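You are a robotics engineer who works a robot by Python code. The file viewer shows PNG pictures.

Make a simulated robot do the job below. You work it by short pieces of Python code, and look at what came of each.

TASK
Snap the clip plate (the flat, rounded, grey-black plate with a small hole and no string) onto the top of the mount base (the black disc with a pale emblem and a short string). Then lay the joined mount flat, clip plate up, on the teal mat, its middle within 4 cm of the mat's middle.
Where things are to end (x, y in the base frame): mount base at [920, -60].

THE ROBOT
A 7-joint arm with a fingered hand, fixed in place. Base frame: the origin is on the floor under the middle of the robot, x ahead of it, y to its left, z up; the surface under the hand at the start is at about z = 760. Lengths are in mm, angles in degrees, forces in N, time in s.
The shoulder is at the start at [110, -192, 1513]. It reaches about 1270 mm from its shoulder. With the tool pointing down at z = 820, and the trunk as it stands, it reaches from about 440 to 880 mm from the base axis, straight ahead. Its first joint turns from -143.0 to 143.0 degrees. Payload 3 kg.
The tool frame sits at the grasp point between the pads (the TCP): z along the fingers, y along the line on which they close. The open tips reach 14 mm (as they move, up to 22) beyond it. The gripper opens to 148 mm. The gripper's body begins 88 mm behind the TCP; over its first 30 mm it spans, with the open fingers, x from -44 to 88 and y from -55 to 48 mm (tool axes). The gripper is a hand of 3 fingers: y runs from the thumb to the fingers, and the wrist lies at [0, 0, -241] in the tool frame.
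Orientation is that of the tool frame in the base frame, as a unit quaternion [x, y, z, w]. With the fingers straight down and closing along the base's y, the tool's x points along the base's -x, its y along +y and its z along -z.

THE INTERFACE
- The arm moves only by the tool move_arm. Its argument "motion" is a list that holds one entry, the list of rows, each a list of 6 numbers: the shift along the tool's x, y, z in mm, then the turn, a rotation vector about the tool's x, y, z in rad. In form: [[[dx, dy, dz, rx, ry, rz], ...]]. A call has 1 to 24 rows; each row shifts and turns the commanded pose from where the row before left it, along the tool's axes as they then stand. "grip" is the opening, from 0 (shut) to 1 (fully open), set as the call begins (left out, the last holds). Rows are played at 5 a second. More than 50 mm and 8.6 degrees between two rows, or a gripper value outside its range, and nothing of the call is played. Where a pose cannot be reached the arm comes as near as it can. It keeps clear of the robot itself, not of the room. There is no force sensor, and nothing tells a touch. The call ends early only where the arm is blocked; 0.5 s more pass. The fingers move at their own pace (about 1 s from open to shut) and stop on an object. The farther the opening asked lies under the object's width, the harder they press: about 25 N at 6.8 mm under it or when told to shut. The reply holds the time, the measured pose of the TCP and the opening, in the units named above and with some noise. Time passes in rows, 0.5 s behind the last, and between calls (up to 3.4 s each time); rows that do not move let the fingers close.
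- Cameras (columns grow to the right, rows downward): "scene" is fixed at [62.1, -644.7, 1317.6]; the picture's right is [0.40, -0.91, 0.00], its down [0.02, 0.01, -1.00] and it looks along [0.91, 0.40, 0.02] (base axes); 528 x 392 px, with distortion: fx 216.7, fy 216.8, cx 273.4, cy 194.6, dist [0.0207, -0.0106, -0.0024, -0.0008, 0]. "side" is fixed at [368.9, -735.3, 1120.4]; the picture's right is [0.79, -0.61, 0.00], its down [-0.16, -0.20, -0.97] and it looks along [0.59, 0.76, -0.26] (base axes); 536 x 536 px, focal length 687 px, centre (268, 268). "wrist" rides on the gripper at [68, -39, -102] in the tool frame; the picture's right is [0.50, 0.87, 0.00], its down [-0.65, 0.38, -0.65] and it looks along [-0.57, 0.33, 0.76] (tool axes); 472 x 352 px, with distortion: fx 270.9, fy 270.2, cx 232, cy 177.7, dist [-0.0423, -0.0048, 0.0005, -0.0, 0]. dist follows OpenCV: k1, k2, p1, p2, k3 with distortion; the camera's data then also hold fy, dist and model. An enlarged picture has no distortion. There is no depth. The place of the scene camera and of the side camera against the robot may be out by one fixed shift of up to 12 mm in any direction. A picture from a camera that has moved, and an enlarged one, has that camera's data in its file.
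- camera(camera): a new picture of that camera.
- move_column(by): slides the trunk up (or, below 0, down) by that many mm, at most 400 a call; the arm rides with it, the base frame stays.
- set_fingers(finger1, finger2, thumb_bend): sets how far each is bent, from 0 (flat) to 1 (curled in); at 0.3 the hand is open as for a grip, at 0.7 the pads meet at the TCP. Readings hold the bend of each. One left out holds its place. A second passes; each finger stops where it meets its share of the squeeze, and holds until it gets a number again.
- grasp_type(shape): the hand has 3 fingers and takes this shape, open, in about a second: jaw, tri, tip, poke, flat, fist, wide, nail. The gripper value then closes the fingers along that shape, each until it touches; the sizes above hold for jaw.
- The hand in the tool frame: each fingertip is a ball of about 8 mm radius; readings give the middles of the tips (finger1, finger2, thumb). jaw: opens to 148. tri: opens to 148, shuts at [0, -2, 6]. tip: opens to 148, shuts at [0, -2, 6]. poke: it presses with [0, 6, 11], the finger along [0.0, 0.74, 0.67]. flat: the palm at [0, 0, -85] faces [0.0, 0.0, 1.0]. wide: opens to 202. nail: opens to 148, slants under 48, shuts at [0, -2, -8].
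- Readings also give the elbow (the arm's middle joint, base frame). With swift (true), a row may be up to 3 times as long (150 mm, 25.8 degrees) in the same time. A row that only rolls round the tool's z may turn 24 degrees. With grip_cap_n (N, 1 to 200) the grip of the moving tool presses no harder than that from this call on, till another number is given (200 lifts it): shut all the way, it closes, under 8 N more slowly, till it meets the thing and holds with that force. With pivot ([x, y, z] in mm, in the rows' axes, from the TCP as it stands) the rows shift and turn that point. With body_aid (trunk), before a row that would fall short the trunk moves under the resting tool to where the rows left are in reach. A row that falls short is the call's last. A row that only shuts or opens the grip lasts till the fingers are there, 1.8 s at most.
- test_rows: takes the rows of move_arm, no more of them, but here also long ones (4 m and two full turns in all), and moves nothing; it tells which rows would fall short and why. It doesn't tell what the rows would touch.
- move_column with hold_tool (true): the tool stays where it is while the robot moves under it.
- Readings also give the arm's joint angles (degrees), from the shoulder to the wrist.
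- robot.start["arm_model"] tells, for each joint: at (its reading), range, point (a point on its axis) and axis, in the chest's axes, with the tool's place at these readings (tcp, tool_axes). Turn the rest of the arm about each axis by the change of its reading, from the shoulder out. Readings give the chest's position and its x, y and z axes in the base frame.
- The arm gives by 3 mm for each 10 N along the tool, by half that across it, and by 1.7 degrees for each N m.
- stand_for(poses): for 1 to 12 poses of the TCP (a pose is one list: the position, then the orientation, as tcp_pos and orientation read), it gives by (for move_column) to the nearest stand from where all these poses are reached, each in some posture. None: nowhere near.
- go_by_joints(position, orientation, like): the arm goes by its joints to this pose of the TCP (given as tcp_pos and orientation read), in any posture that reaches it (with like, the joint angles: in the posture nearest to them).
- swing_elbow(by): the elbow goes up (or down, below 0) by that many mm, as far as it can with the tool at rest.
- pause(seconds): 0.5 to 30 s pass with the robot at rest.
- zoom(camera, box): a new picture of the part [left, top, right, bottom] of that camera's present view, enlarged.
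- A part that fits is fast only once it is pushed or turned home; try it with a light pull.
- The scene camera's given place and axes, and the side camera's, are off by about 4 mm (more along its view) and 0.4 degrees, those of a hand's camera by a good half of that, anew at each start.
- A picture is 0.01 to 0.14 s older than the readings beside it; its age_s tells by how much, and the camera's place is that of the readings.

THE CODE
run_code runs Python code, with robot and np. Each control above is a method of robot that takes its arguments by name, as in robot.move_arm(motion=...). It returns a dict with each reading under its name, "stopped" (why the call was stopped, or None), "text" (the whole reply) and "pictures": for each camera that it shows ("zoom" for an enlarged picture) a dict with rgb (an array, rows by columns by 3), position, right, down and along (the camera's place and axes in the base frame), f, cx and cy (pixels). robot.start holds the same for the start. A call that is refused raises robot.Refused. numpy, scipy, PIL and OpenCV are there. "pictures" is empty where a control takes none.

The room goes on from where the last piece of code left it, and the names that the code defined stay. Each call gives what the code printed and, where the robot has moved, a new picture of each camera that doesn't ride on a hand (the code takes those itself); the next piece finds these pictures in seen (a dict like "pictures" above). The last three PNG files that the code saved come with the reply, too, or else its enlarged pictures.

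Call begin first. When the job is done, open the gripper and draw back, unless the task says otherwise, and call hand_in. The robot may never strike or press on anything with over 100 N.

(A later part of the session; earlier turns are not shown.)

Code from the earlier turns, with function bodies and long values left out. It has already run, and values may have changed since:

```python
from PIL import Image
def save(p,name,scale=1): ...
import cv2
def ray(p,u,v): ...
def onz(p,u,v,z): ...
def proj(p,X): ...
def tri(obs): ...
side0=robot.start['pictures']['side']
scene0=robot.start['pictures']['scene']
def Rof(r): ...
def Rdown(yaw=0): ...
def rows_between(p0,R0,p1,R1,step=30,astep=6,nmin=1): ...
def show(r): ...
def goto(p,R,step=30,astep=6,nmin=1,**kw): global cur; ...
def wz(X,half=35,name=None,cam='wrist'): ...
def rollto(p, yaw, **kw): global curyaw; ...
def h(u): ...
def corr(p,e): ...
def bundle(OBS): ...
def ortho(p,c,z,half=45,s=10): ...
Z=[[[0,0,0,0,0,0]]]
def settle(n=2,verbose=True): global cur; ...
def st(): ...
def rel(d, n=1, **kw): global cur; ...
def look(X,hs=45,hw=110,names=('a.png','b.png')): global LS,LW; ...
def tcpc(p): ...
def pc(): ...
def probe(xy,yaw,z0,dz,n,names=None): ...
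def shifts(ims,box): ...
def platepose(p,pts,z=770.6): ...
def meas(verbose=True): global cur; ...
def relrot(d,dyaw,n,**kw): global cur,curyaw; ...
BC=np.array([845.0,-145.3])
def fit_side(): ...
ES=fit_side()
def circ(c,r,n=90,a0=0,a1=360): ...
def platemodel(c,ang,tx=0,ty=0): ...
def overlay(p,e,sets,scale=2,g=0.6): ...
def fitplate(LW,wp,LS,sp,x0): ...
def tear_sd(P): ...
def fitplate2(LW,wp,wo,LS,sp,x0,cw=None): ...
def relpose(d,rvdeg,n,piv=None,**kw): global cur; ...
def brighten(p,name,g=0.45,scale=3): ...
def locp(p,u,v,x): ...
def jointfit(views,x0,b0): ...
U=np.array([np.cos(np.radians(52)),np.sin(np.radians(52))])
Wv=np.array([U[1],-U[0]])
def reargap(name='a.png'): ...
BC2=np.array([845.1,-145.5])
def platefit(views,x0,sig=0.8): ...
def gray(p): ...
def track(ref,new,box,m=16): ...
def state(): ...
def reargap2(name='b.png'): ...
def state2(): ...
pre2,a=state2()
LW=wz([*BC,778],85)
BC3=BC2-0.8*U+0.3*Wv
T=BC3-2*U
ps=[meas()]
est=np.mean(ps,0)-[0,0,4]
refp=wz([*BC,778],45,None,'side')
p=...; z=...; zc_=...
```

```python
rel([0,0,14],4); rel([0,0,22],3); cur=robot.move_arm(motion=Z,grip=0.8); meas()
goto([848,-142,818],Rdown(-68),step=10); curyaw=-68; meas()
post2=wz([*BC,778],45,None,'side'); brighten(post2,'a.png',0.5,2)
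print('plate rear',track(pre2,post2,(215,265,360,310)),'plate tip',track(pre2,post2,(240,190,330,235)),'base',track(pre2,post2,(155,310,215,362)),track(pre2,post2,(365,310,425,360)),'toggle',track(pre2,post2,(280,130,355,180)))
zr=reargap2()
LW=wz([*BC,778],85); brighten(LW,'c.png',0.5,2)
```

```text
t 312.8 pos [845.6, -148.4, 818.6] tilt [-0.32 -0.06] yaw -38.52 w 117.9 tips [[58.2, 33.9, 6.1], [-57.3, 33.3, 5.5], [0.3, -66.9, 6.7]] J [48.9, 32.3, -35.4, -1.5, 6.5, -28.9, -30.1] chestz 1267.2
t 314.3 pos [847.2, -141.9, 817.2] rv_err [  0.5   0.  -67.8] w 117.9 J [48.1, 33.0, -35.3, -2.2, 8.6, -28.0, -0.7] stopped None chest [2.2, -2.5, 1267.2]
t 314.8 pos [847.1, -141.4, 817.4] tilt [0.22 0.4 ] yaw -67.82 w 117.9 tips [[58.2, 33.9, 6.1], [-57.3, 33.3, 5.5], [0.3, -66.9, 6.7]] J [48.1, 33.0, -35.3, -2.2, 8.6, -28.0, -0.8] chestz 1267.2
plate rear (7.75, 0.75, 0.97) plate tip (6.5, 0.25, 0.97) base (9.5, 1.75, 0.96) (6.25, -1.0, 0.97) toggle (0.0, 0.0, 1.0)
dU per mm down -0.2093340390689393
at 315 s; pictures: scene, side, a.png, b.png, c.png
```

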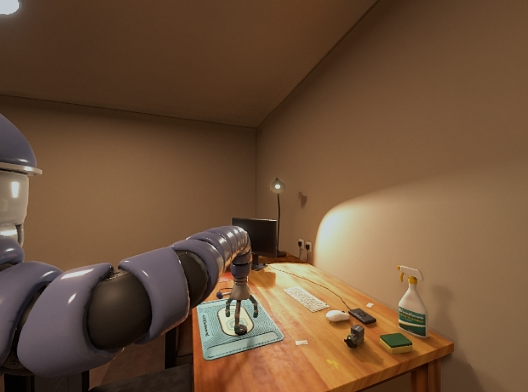

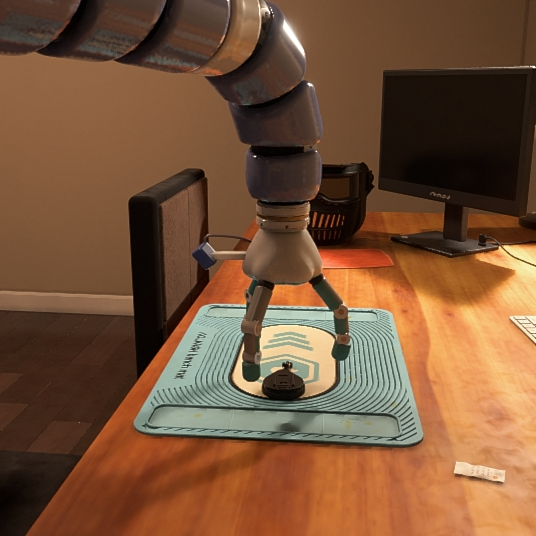

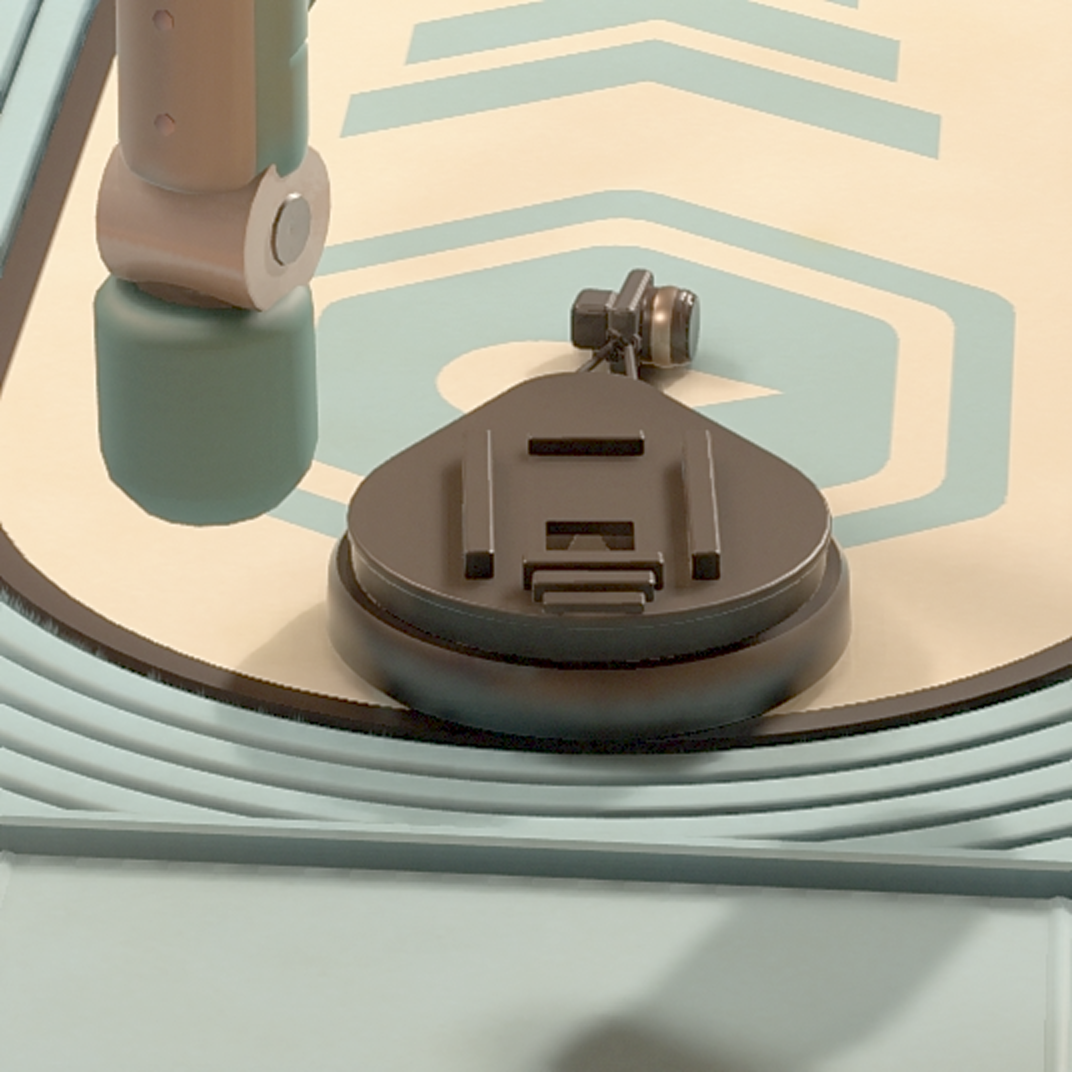

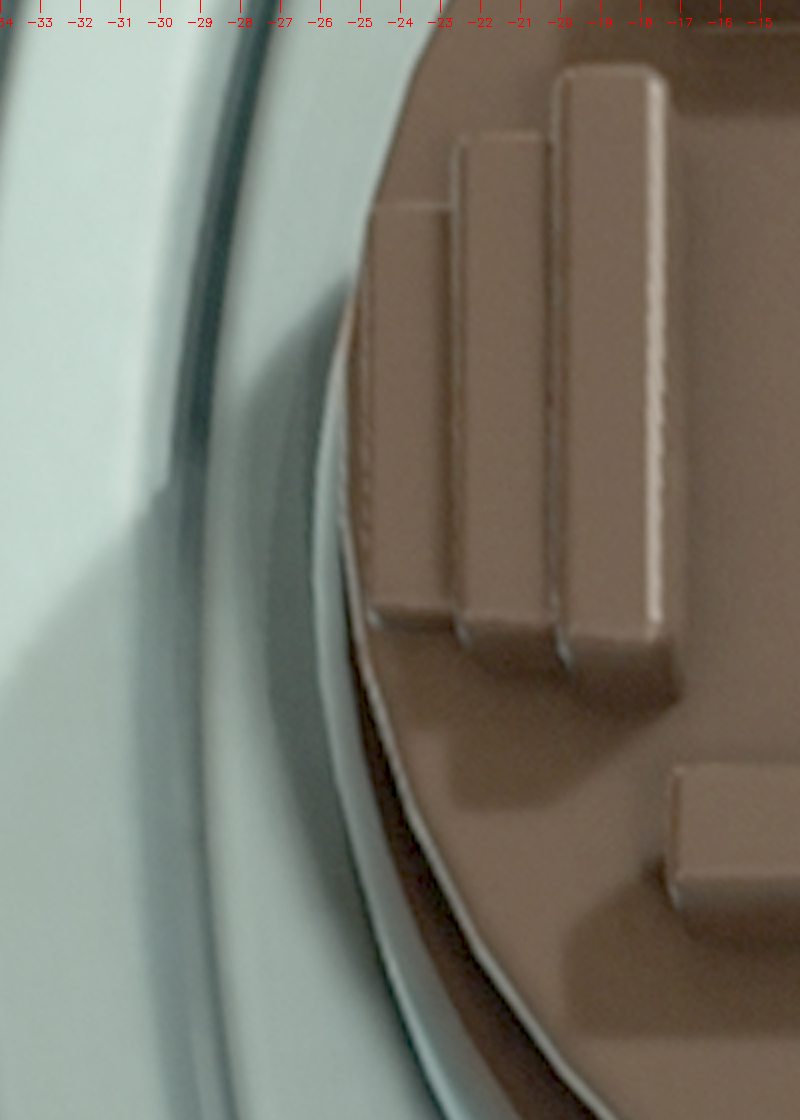

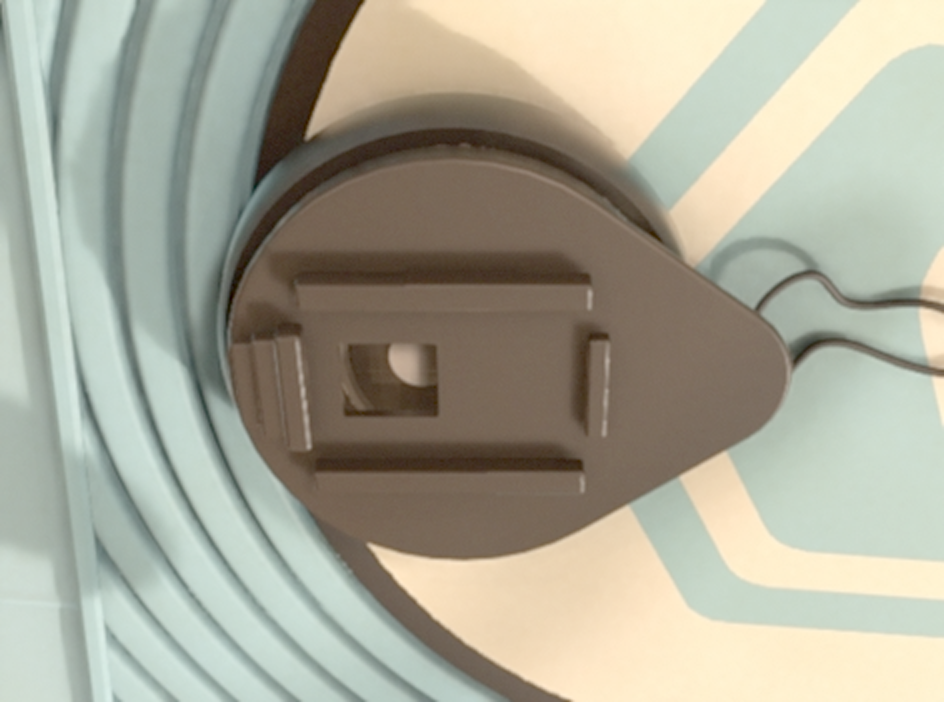

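```python
BC4=BC3+1.2*Wv
goto([*BC4,812],Rdown(-38),step=10); curyaw=-38
cur=robot.grasp_type(shape='nail'); cur=robot.move_arm(motion=Z,grip=0.36,grip_cap_n=10)
meas(); T=BC4-0.5*U
goto([*T,792],Rdown(-38),step=8)
ps=[meas(False)]
for i in range(3):
    rel([0,0,-3]); ps.append(meas(False)+[0,0,3*(i+1)])
est=np.mean(ps,0)-[0,0,9]; print(est)
rel([*(T-est[:2]),776.3-est[2]],3); p=meas()
ref3=wz([*BC,778],45,None,'side')
def state3():
    z=wz([*BC,778],45,None,'side')
    a=track(ref3,z,(212,262,246,298));b=track(ref3,z,(158,318,220,362));c=track(ref3,z,(372,318,432,362))
    print('plate px',a,'base px',b,c);return z,a
for i in range(12):
    rel([*(0.7*U),0],2); robot.pause(seconds=0.5); z,a=state3()
    if a[1]<=-1.5: break
meas()
look([*BC,778],45,120); brighten(LW,'b.png',0.5,2); brighten(LS,'a.png',0.5,2); brighten(ref3,'c.png',0.5,2)
```

```text
t 316.3 pos [846.1, -145.1, 812.4] rv_err [ -0.1  -0.2 -37.9] w 117.9 J [49.1, 32.3, -35.7, -1.7, 6.1, -28.3, -30.2] stopped None chest [2.2, -2.5, 1267.2]
t 320.4 pos [845.1, -145.2, 812.1] tilt [ 0.21 -0.21] yaw -37.96 w 53.1 tips [[29.6, 17.2, -5.0], [-30.9, 17.3, -5.2], [-0.2, -33.9, -4.3]] J [49.1, 32.3, -35.7, -1.7, 6.1, -28.3, -30.2] chestz 1267.2
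t 321.4 pos [845.7, -149.2, 792.3] rv_err [  0.    0.6 -37.9] w 53.1 J [47.2, 31.8, -34.3, -2.3, 5.2, -27.7, -31.3] stopped None chest [2.3, -2.5, 1267.2]
[ 845.35  -148.975  783.825]
t 326.6 pos [844.5, -146.9, 775.5] tilt [-0.44  0.05] yaw -37.97 w 53.1 tips [[29.6, 17.2, -5.0], [-30.9, 17.3, -5.2], [-0.2, -33.9, -4.3]] J [46.4, 31.6, -33.9, -2.8, 4.6, -26.9, -31.3] chestz 1267.2
plate px (0.0, 0.0, 1.0) base px (0.0, 0.0, 1.0) (0.0, 0.0, 0.99)
plate px (0.0, 0.0, 1.0) base px (0.0, 0.0, 1.0) (0.0, 0.0, 0.99)
plate px (0.0, 0.0, 0.99) base px (0.0, 0.0, 1.0) (0.0, 0.0, 0.98)
plate px (0.0, 0.0, 0.99) base px (0.0, 0.0, 1.0) (0.0, 0.0, 0.99)
plate px (0.25, -0.25, 0.98) base px (0.25, 0.0, 0.99) (-0.25, 0.0, 0.99)
plate px (0.75, -0.75, 0.98) base px (1.25, 0.0, 0.98) (-1.0, 0.0, 0.98)
plate px (-0.25, -2.5, 0.98) base px (5.5, 1.0, 0.97) (-5.0, 0.25, 0.93)
t 335.8 pos [848.6, -144.5, 775.0] tilt [-0.44  0.06] yaw -38.01 w 53.1 tips [[29.6, 17.2, -5.0], [-30.9, 17.3, -5.2], [-0.3, -33.8, -4.9]] J [45.2, 31.5, -33.3, -2.8, 4.2, -27.0, -31.4] chestz 1267.2
at 336 s; pictures: scene, side, b.png, a.png, c.png
```

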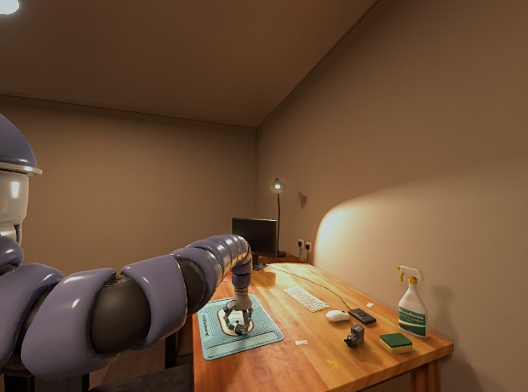

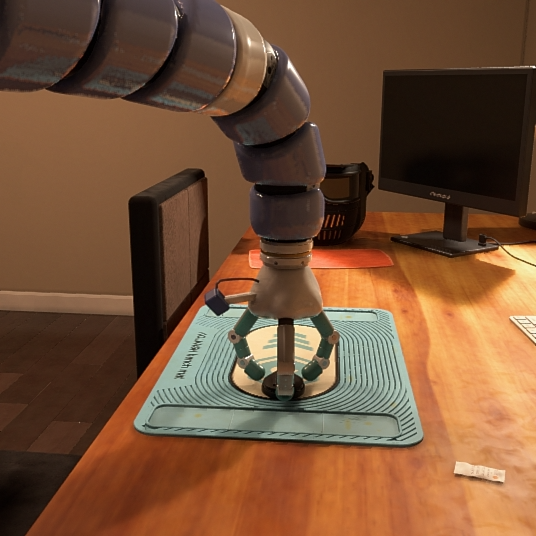

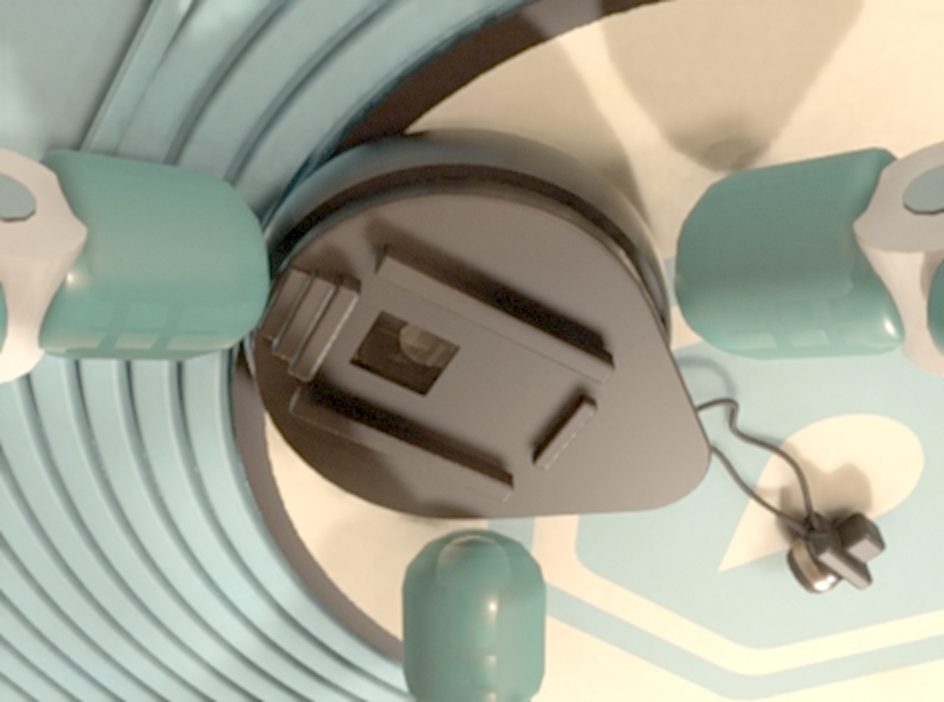

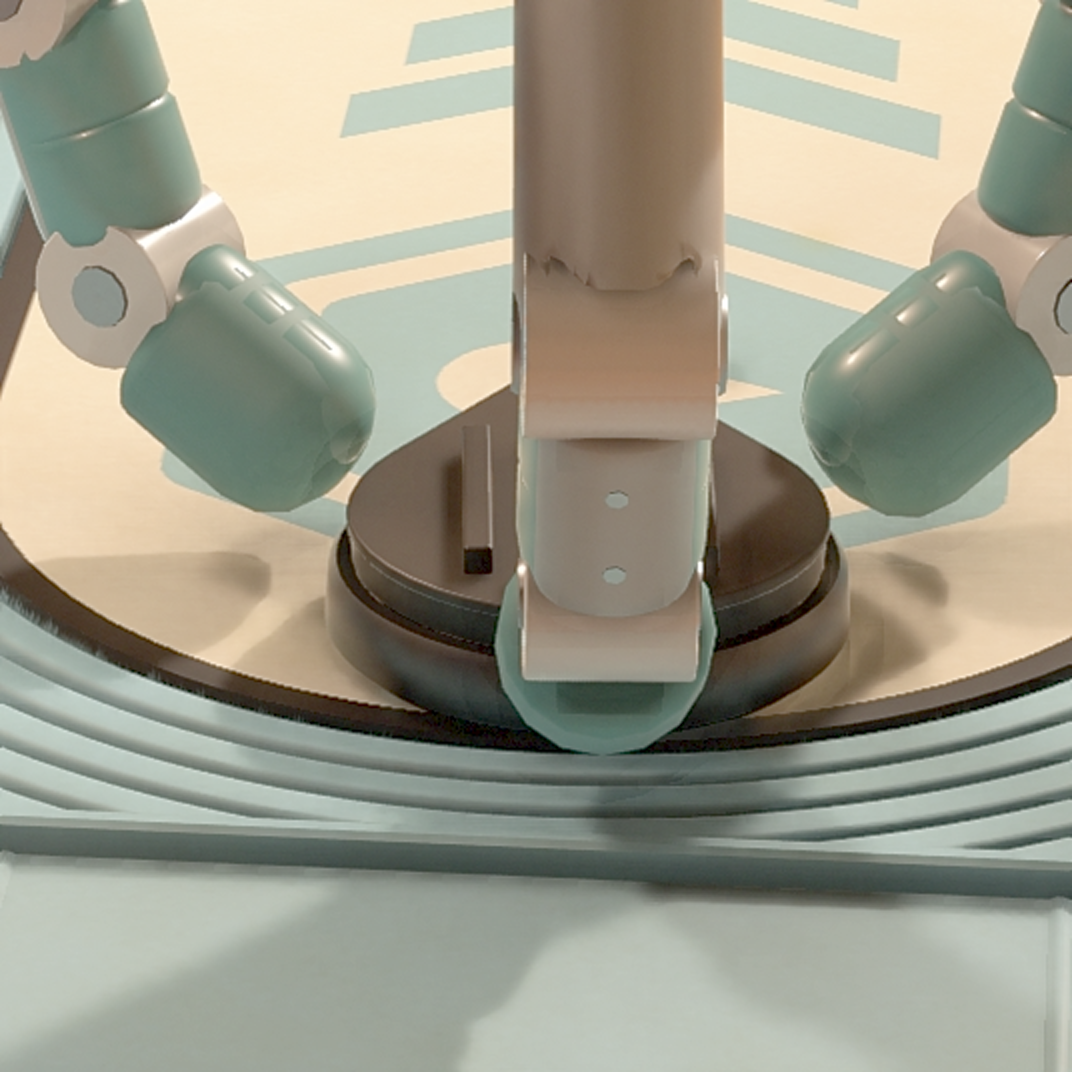

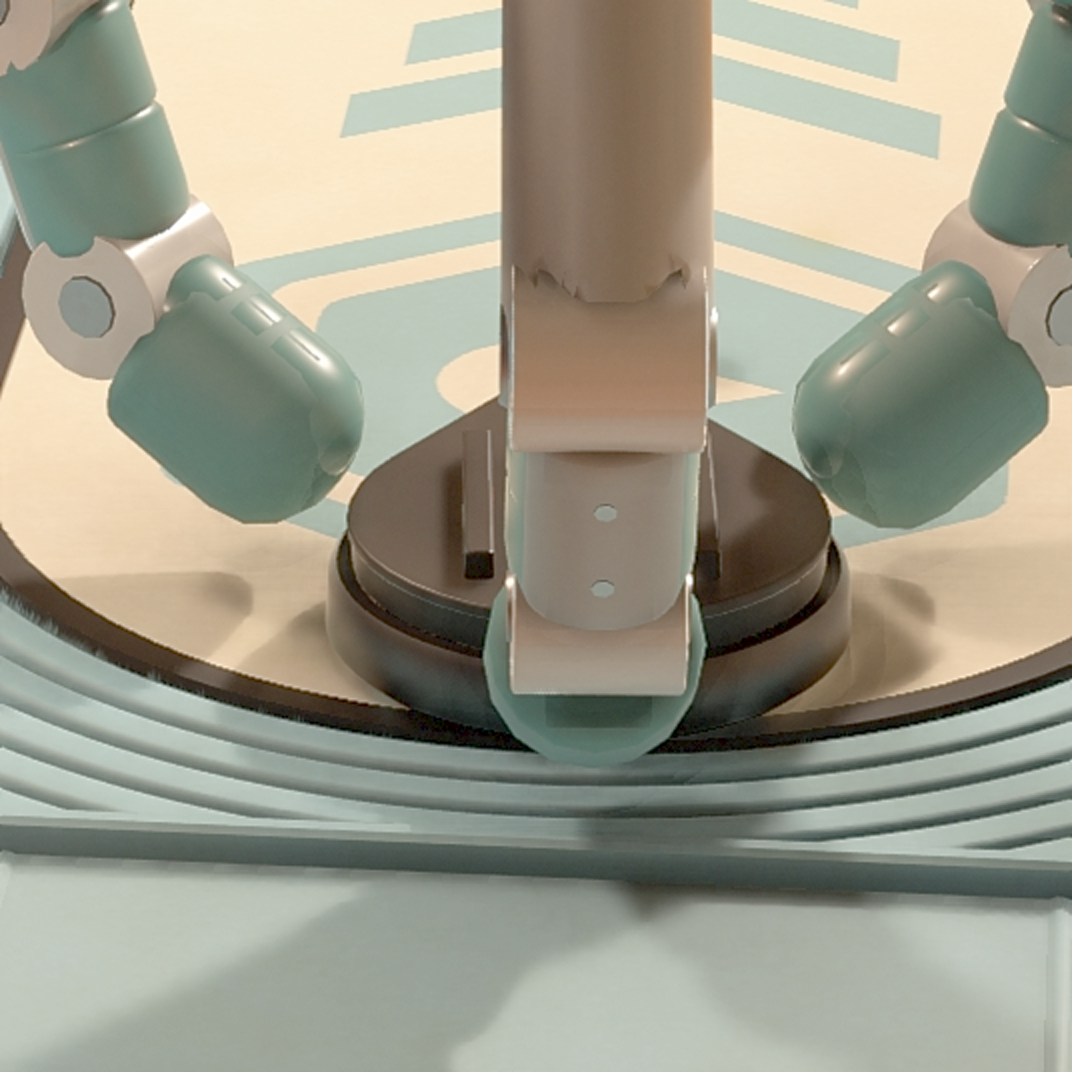

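```python
rel([*(-3.8*U),0],3); p=meas()
cur=robot.move_arm(motion=Z,grip=0.335,grip_cap_n=10); meas()
rel([0,0,-3.3],2); meas()
cur=robot.move_arm(motion=Z,grip=0.27,grip_cap_n=5); meas()
g0=wz([*BC,778],45,None,'side'); brighten(g0,'c.png',0.5,2)
rel([0,0,8],4); meas()
look([*BC,778],45,120); brighten(LW,'b.png',0.5,2); brighten(LS,'a.png',0.5,2)
```

```text
t 337.1 pos [846.5, -147.5, 775.8] tilt [-0.44  0.1 ] yaw -38.01 w 53.1 tips [[29.6, 17.2, -5.0], [-30.9, 17.3, -5.2], [-0.3, -33.8, -4.9]] J [46.0, 31.5, -33.7, -2.8, 4.5, -26.9, -31.5] chestz 1267.2
t 338.5 pos [846.7, -147.9, 774.9] tilt [-0.45  0.1 ] yaw -38.01 w 42.0 tips [[24.9, 14.6, -8.0], [-25.3, 15.8, -7.9], [0.5, -28.6, -8.4]] J [46.0, 31.5, -33.7, -2.8, 4.4, -26.9, -31.5] chestz 1267.1
t 340.0 pos [846.5, -148.5, 775.0] tilt [-0.39  0.11] yaw -38.09 w 43.3 tips [[25.5, 14.7, -7.5], [-25.8, 15.0, -7.9], [0.3, -29.8, -8.2]] J [46.0, 31.5, -33.6, -2.9, 4.4, -26.9, -31.5] chestz 1267.2
t 340.9 pos [846.4, -148.6, 775.0] tilt [-0.4  0.1] yaw -38.08 w 43.0 tips [[25.5, 14.7, -7.5], [-24.3, 15.4, -8.8], [0.3, -29.8, -8.2]] J [46.0, 31.5, -33.6, -2.9, 4.4, -26.9, -31.5] chestz 1267.2
t 342.6 pos [844.8, -148.2, 780.3] tilt [-0.43  0.07] yaw -38.06 w 42.0 tips [[25.3, 15.3, -8.3], [-26.3, 15.0, -8.0], [0.3, -29.8, -8.2]] J [46.8, 31.7, -34.2, -2.7, 4.8, -27.1, -31.3] chestz 1267.2
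at 343 s; pictures: scene, side, c.png, b.png, a.png
```

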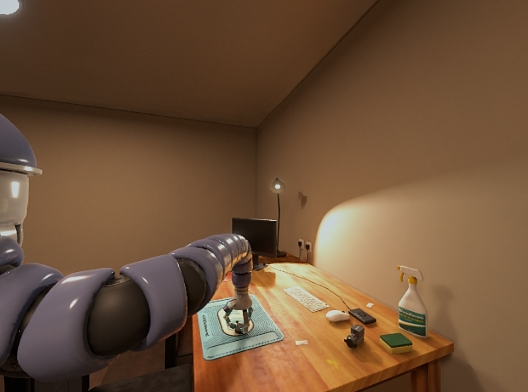

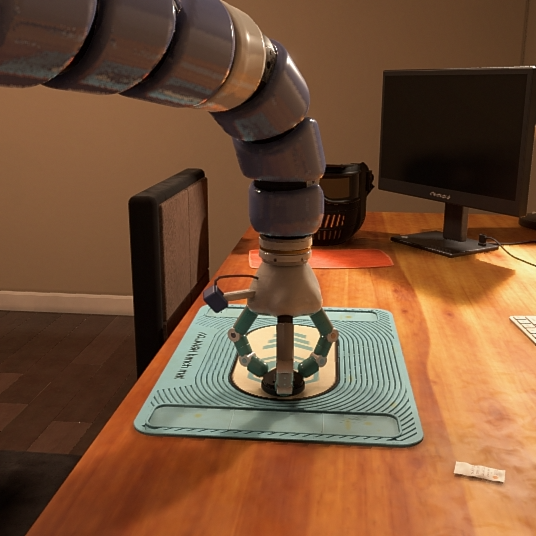

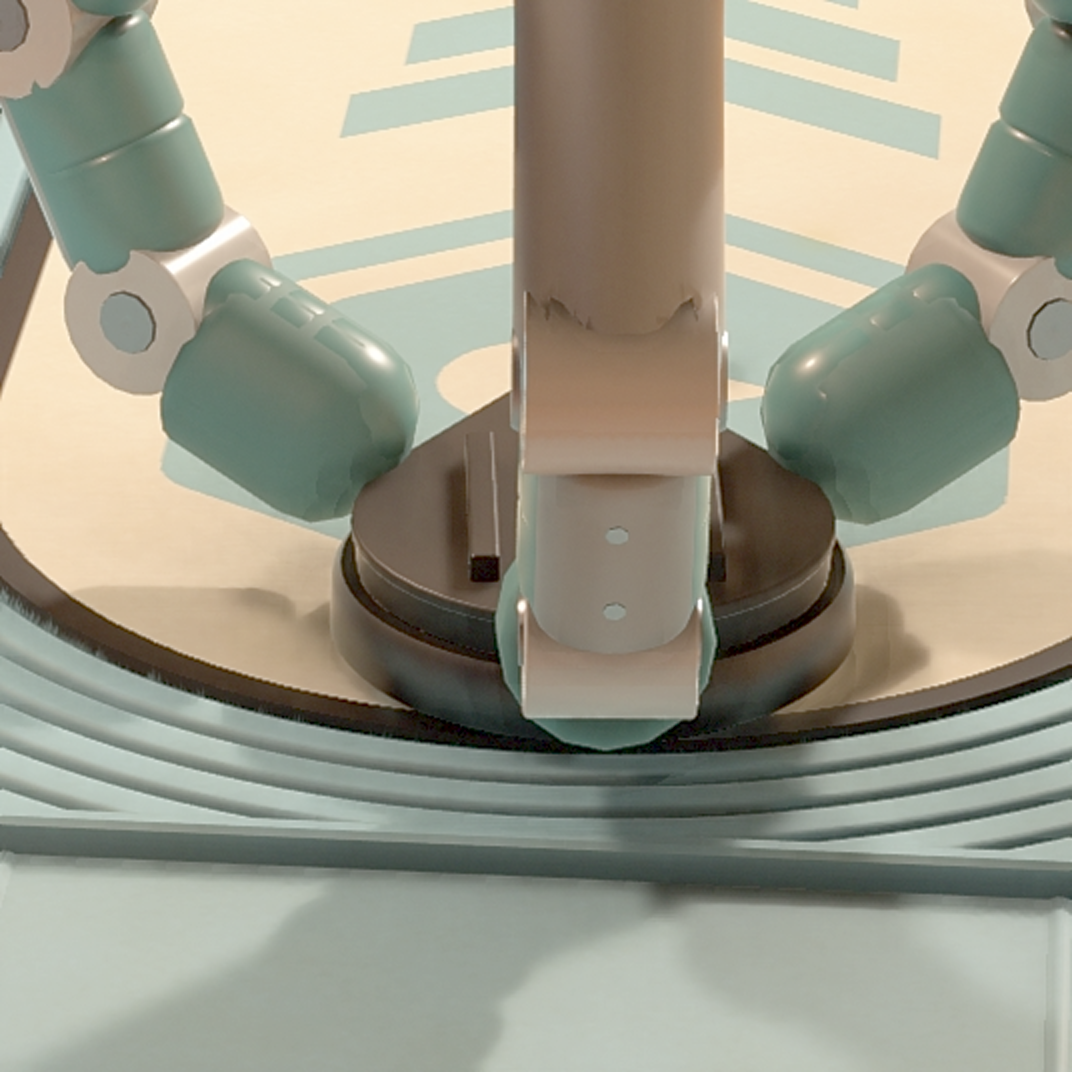

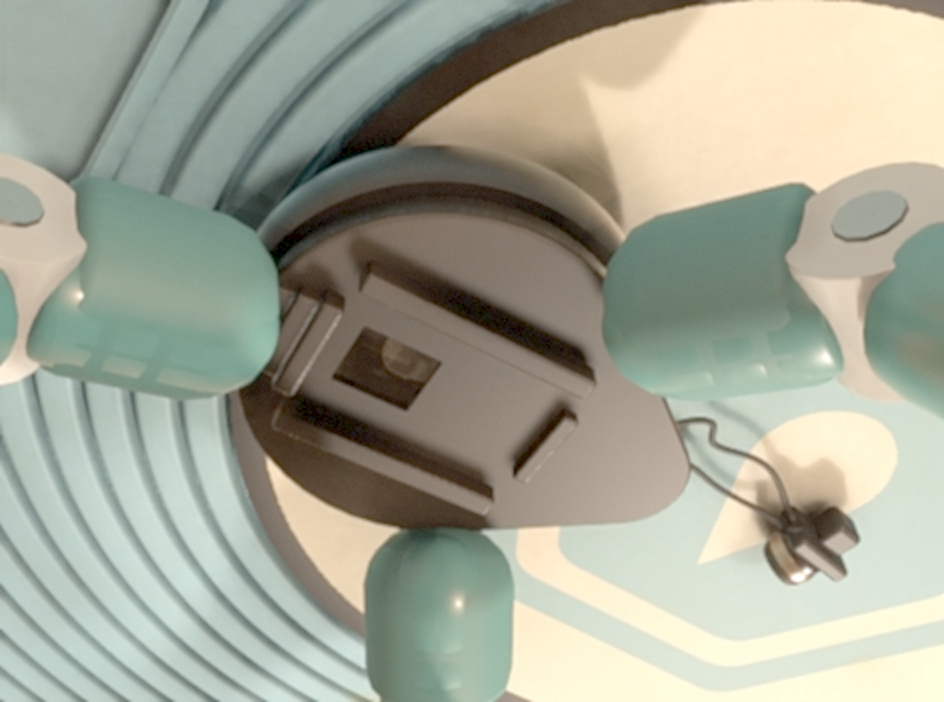

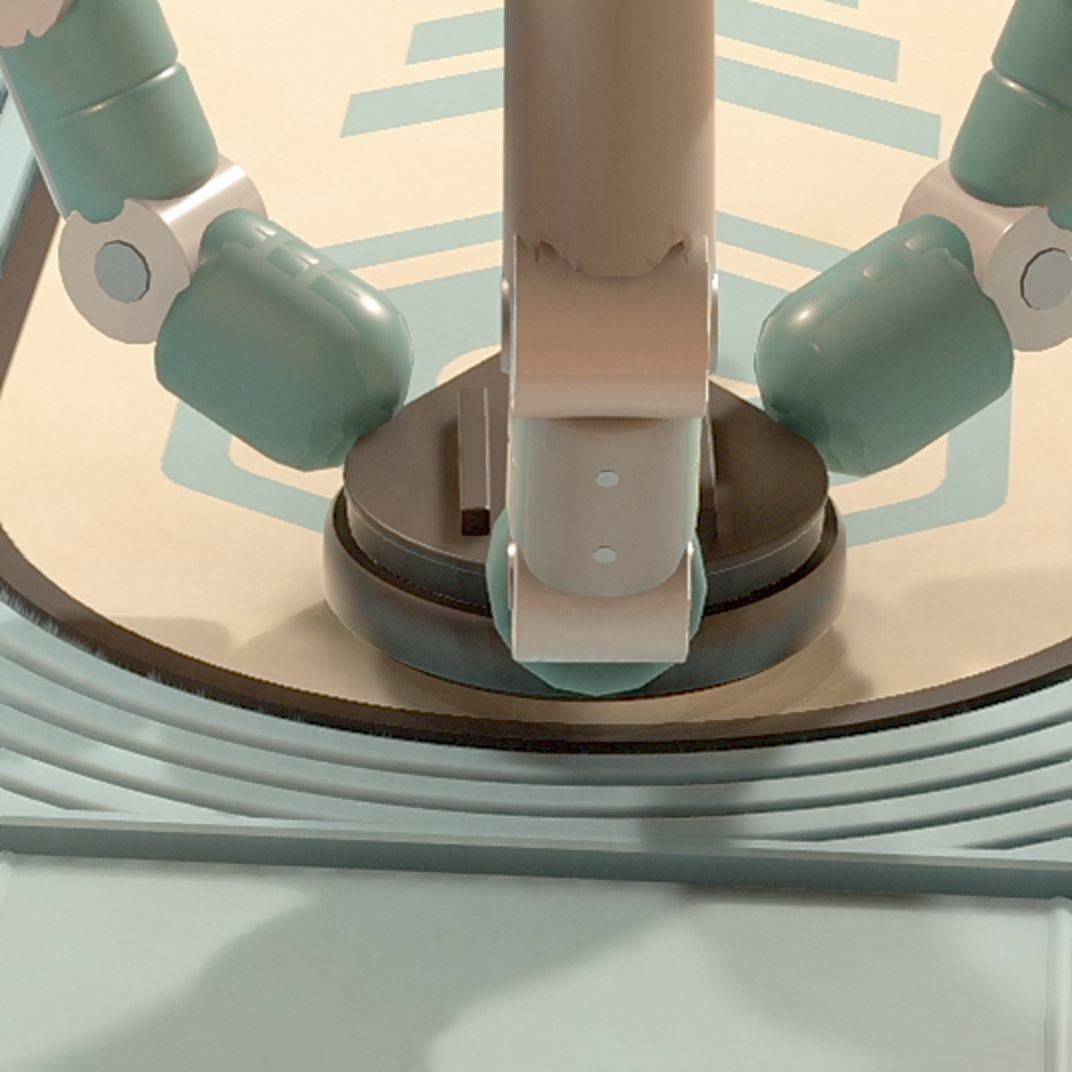

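```python
rel([0,0,-5.3],4); meas()
cur=robot.move_arm(motion=Z,grip=0.42,grip_cap_n=10); rel([0,0,30],4); p=meas()
TG=np.array([920.,-60.])
q=Rdown(-38).as_quat().tolist()
def tr(pts,yaw=-38):
    rows=[];p0=np.array(cur['tcp_pos']);R0=Rof(cur)
    for pt in pts:
        rows+=rows_between(p0,R0,pt,Rdown(yaw),step=45,astep=8);p0=np.array(pt,float);R0=Rdown(yaw)
    return robot.test_rows(motion=[rows])['text']
print(tr([[*BC4,845],[*(TG+35*U),845],[*(TG+35*U),815],[*TG,768]]))
print(tr([[*BC4,845],[*(TG),845],[*TG,768]]))
for ps in [[[*TG,768]],[[*(TG+35*U),820]],[[*BC4,768]],[[*BC4,845]],[[*TG,768],[*(TG+35*U),820],[*BC4,768]]]:
    print(np.round(ps),robot.stand_for(poses=[[float(v) for v in a]+q for a in ps])['text'])
print(tri([(side0,140,196),(scene0,168,269)]),tri([(side0,198,170),(scene0,177,253)]))
print(cur['elbow'])
```

```text
t 344.1 pos [846.2, -146.4, 775.4] tilt [-0.41  0.07] yaw -38.04 w 42.0 tips [[25.3, 15.3, -8.3], [-26.3, 15.0, -8.0], [0.3, -29.8, -8.2]] J [46.3, 31.6, -33.9, -2.9, 4.6, -26.9, -31.3] chestz 1267.2
t 347.2 pos [844.2, -149.5, 804.8] tilt [-0.46  0.06] yaw -38.0 w 62.3 tips [[32.8, 20.5, -0.6], [-33.0, 18.2, -0.6], [-0.3, -39.4, 0.1]] J [48.4, 32.0, -35.1, -1.9, 5.9, -28.3, -30.9] chestz 1267.2
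would fall short: row 6 (row 6: the arm can't take that pose from this posture; short by 30.0 mm and 0.0 degrees; another posture of the arm reaches the last pose; with body_aid the robot looks for a place from which the rows are in reach)
fingertips at the last pose, as now bent (base frame): [[907.0, -21.0, 769.0], [960.0, -64.0, 769.0], [898.0, -89.0, 769.0]]
every row is in reach
fingertips at the last pose, as now bent (base frame): [[907.0, -21.0, 769.0], [960.0, -64.0, 769.0], [898.0, -89.0, 769.0]]
[[920. -60. 768.]] by: -300.0
[[942. -32. 820.]] by: -100.0
[[ 846. -147.  768.]] by: 0.0
[[ 846. -147.  845.]] by: 0.0
[[ 920.  -60.  768.]
 [ 942.  -32.  820.]
 [ 846. -147.  768.]] by: -100.0
(array([947.00211866, 390.20280731, 925.21519989]), [np.float64(3.247954517231758), np.float64(3.2479545172315527)]) (array([1211.35415642,  612.554706  ,  932.28543284]), [np.float64(4.158239465505537), np.float64(4.158239465505719)])
[610.6, -238.2, 1176.7]
at 347 s; pictures: scene, side
```

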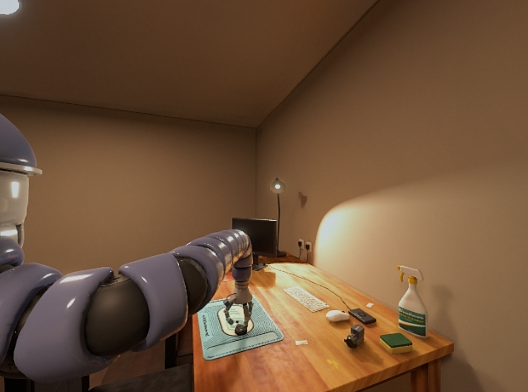

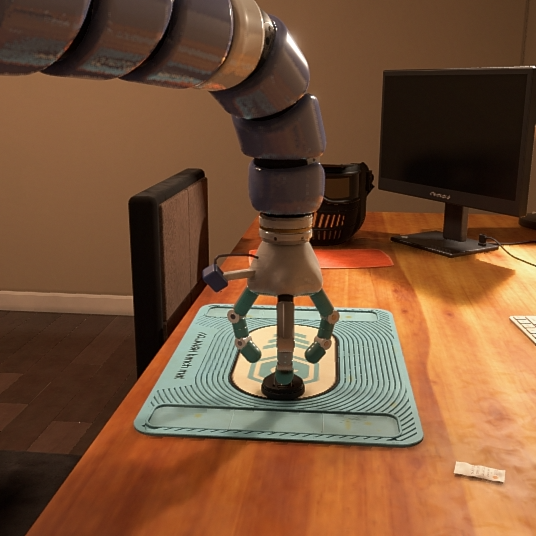

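```python
cur=robot.move_column(by=-70,hold_tool=True); show(cur); meas(); print(cur['elbow'])
print(tr([[*BC4,835],[*(TG+35*U),835],[*(TG+35*U),815],[*TG,768]]))
print(tr([[*BC4,835],[*(TG+20*U),835],[*(TG+20*U),815],[*TG,768]]))
sz=robot.zoom(camera='side',box=[120,220,440,536])['pictures']['zoom']
im=ortho(corr(sz,ES),(920,-60),766,290,1.8)
cv2.drawMarker(im,(im.shape[1]//2,im.shape[0]//2),(255,0,0),cv2.MARKER_CROSS,20,2)
Image.fromarray(im).save('a.png')
```

```text
t 349.5 pos [845.4, -147.9, 805.0] rv_err [  0.1   0.4 -38.1] w 62.3 J [50.5, 34.8, -36.3, -1.1, 13.8, -30.0, -30.3] stopped None chest [3.1, -1.2, 1198.3]
t 350.0 pos [845.0, -148.5, 804.3] tilt [-0.28  0.18] yaw -38.04 w 62.3 tips [[32.8, 20.5, -0.6], [-33.0, 18.2, -0.6], [-0.3, -39.4, 0.1]] J [50.4, 34.8, -36.2, -1.1, 13.7, -30.0, -30.4] chestz 1198.5
[605.6, -240.2, 1153.9]
every row is in reach
fingertips at the last pose, as now bent (base frame): [[905.0, -23.0, 768.0], [958.0, -66.0, 768.0], [896.0, -91.0, 768.0]]
every row is in reach
fingertips at the last pose, as now bent (base frame): [[905.0, -23.0, 768.0], [958.0, -66.0, 768.0], [896.0, -91.0, 768.0]]
at 350 s; pictures: scene, side, a.png
```

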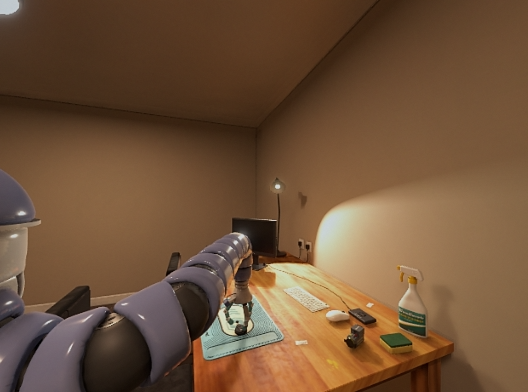

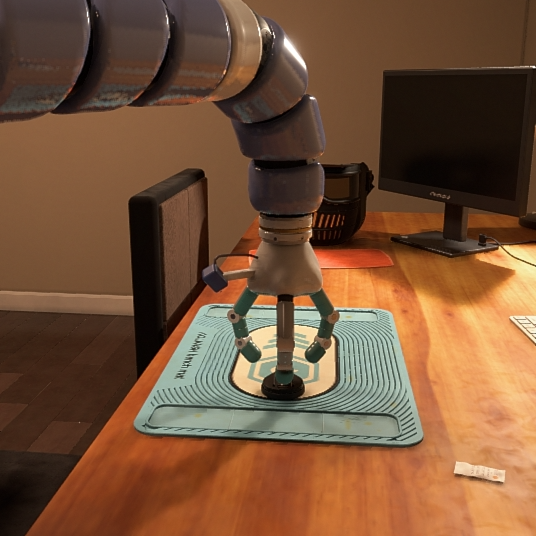

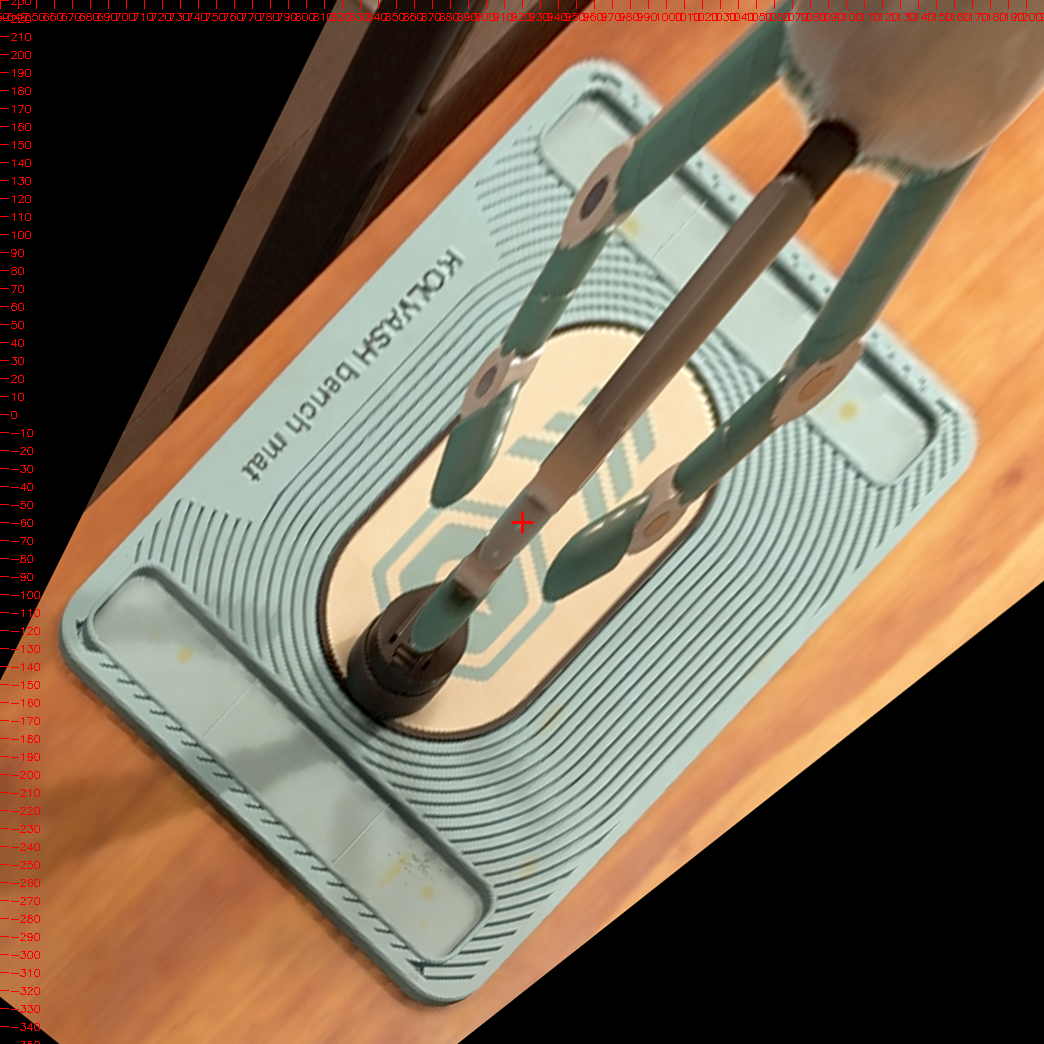

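```python
cur=robot.move_arm(motion=Z,grip=0.385,grip_cap_n=10); meas()
T=np.array([846.0,-146.6])
goto([*T,790],Rdown(-38),step=8)
ps=[meas(False)]
for i in range(3):
    rel([0,0,-3]); ps.append(meas(False)+[0,0,3*(i+1)])
est=np.mean(ps,0)-[0,0,9]; print(est)
rel([*(T-est[:2]),771.5-est[2]],4); p=meas()
look([*BC,775],45,120); brighten(LW,'b.png',0.5,2); brighten(LS,'a.png',0.5,2)
```

```text
t 351.7 pos [845.0, -148.5, 804.2] tilt [-0.23  0.15] yaw -38.11 w 55.7 tips [[31.0, 17.1, -3.4], [-32.0, 18.9, -3.2], [0.1, -36.7, -2.8]] J [50.4, 34.8, -36.2, -1.1, 13.7, -30.0, -30.4] chestz 1198.5
t 352.6 pos [846.2, -145.4, 790.2] rv_err [ -0.2   0.  -37.9] w 55.7 J [50.1, 33.4, -36.1, -0.4, 9.3, -30.6, -29.9] stopped None chest [2.5, -1.4, 1195.3]
[ 845.775 -146.475  781.375]
t 358.7 pos [845.4, -146.4, 770.5] tilt [ 0.   -0.17] yaw -37.98 w 55.7 tips [[31.0, 17.1, -3.4], [-32.0, 18.9, -3.2], [0.1, -36.7, -2.8]] J [50.1, 35.8, -36.3, -1.4, 16.2, -29.9, -30.4] chestz 1154.3
at 359 s; pictures: scene, side, b.png, a.png
```

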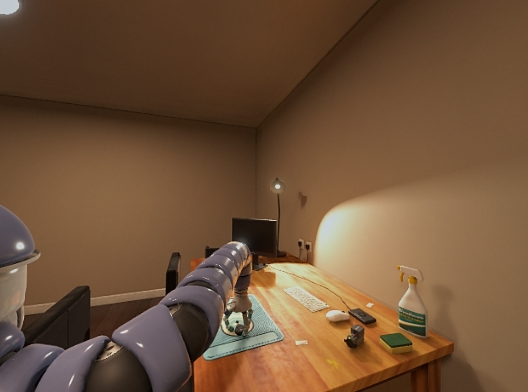

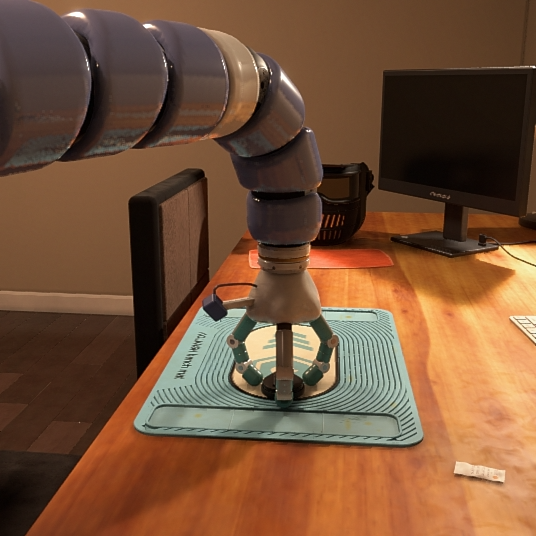

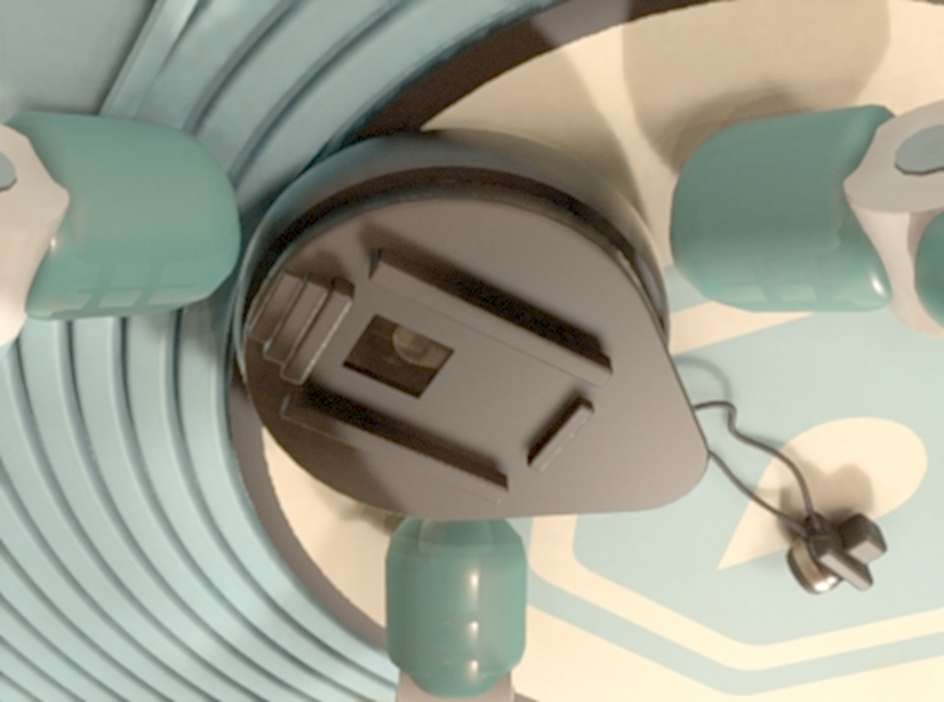

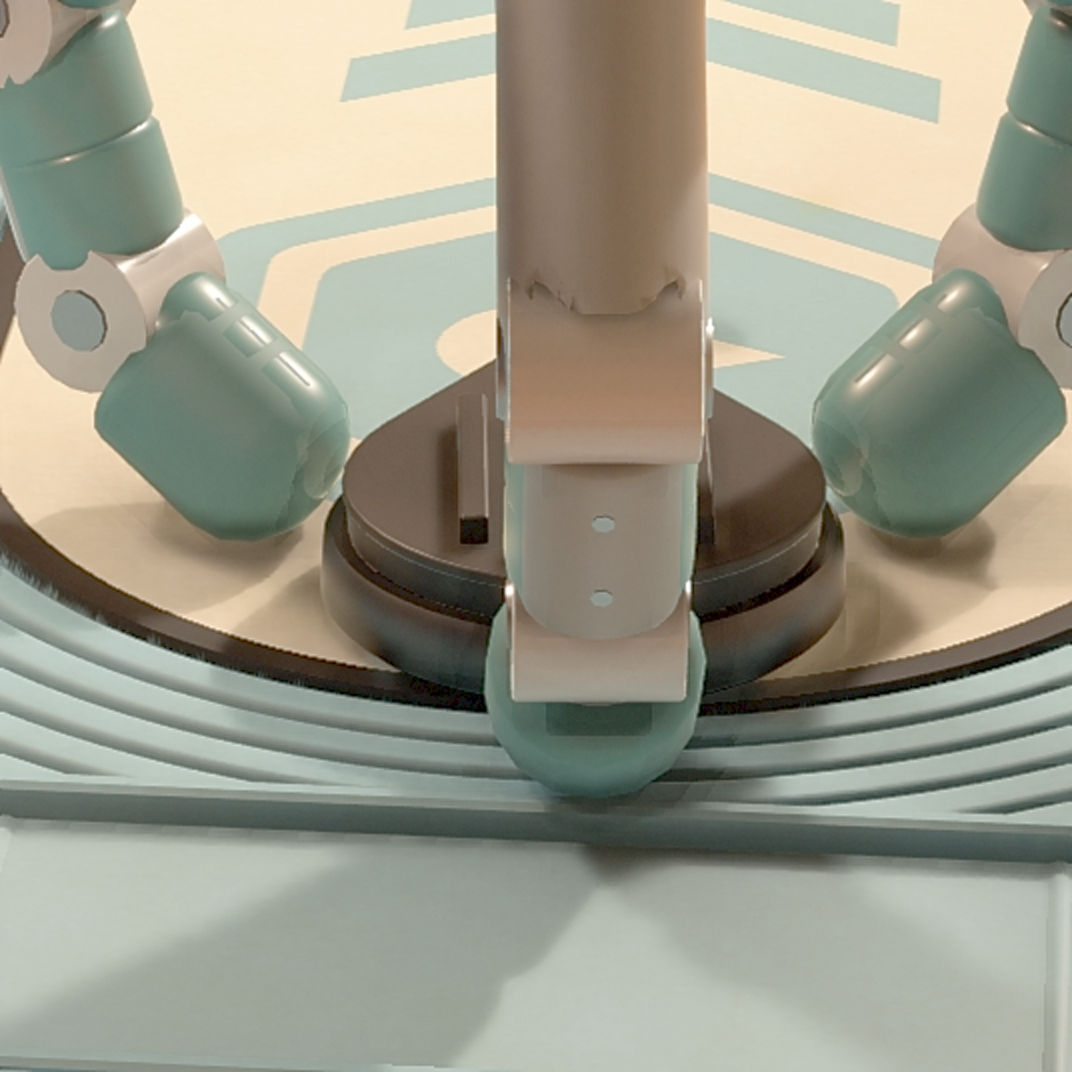

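```python
rel([0,0,-1.8],1); cur=robot.move_arm(motion=Z,grip=0.345,grip_cap_n=4); meas()
rel([0,0,-1.7],1); cur=robot.move_arm(motion=Z,grip=0.27,grip_cap_n=6); pg=meas()
rel([0,0,12],5); meas()
look([*BC,783],45,120); brighten(LW,'b.png',0.5,2); brighten(LS,'a.png',0.5,2)
```

```text
t 360.4 pos [845.5, -147.0, 769.5] tilt [ 0.04 -0.15] yaw -37.97 w 54.1 tips [[27.4, 16.5, -3.8], [-28.7, 16.8, -4.0], [0.4, -32.5, -4.9]] J [50.1, 35.7, -36.3, -1.5, 16.2, -29.8, -30.5] chestz 1154.3
t 362.4 pos [845.5, -147.4, 767.4] tilt [ 0.05 -0.  ] yaw -38.04 w 52.7 tips [[27.7, 16.1, -5.2], [-28.2, 16.7, -5.0], [0.4, -32.5, -4.9]] J [50.1, 35.7, -36.3, -1.5, 16.1, -29.7, -30.5] chestz 1154.3
t 364.4 pos [844.9, -146.1, 779.6] tilt [-0.03 -0.11] yaw -38.02 w 52.8 tips [[27.7, 16.1, -5.2], [-28.2, 16.7, -5.0], [0.4, -32.5, -4.9]] J [49.6, 37.3, -36.3, -2.3, 20.7, -29.2, -31.2] chestz 1151.5
at 364 s; pictures: scene, side, b.png, a.png
```

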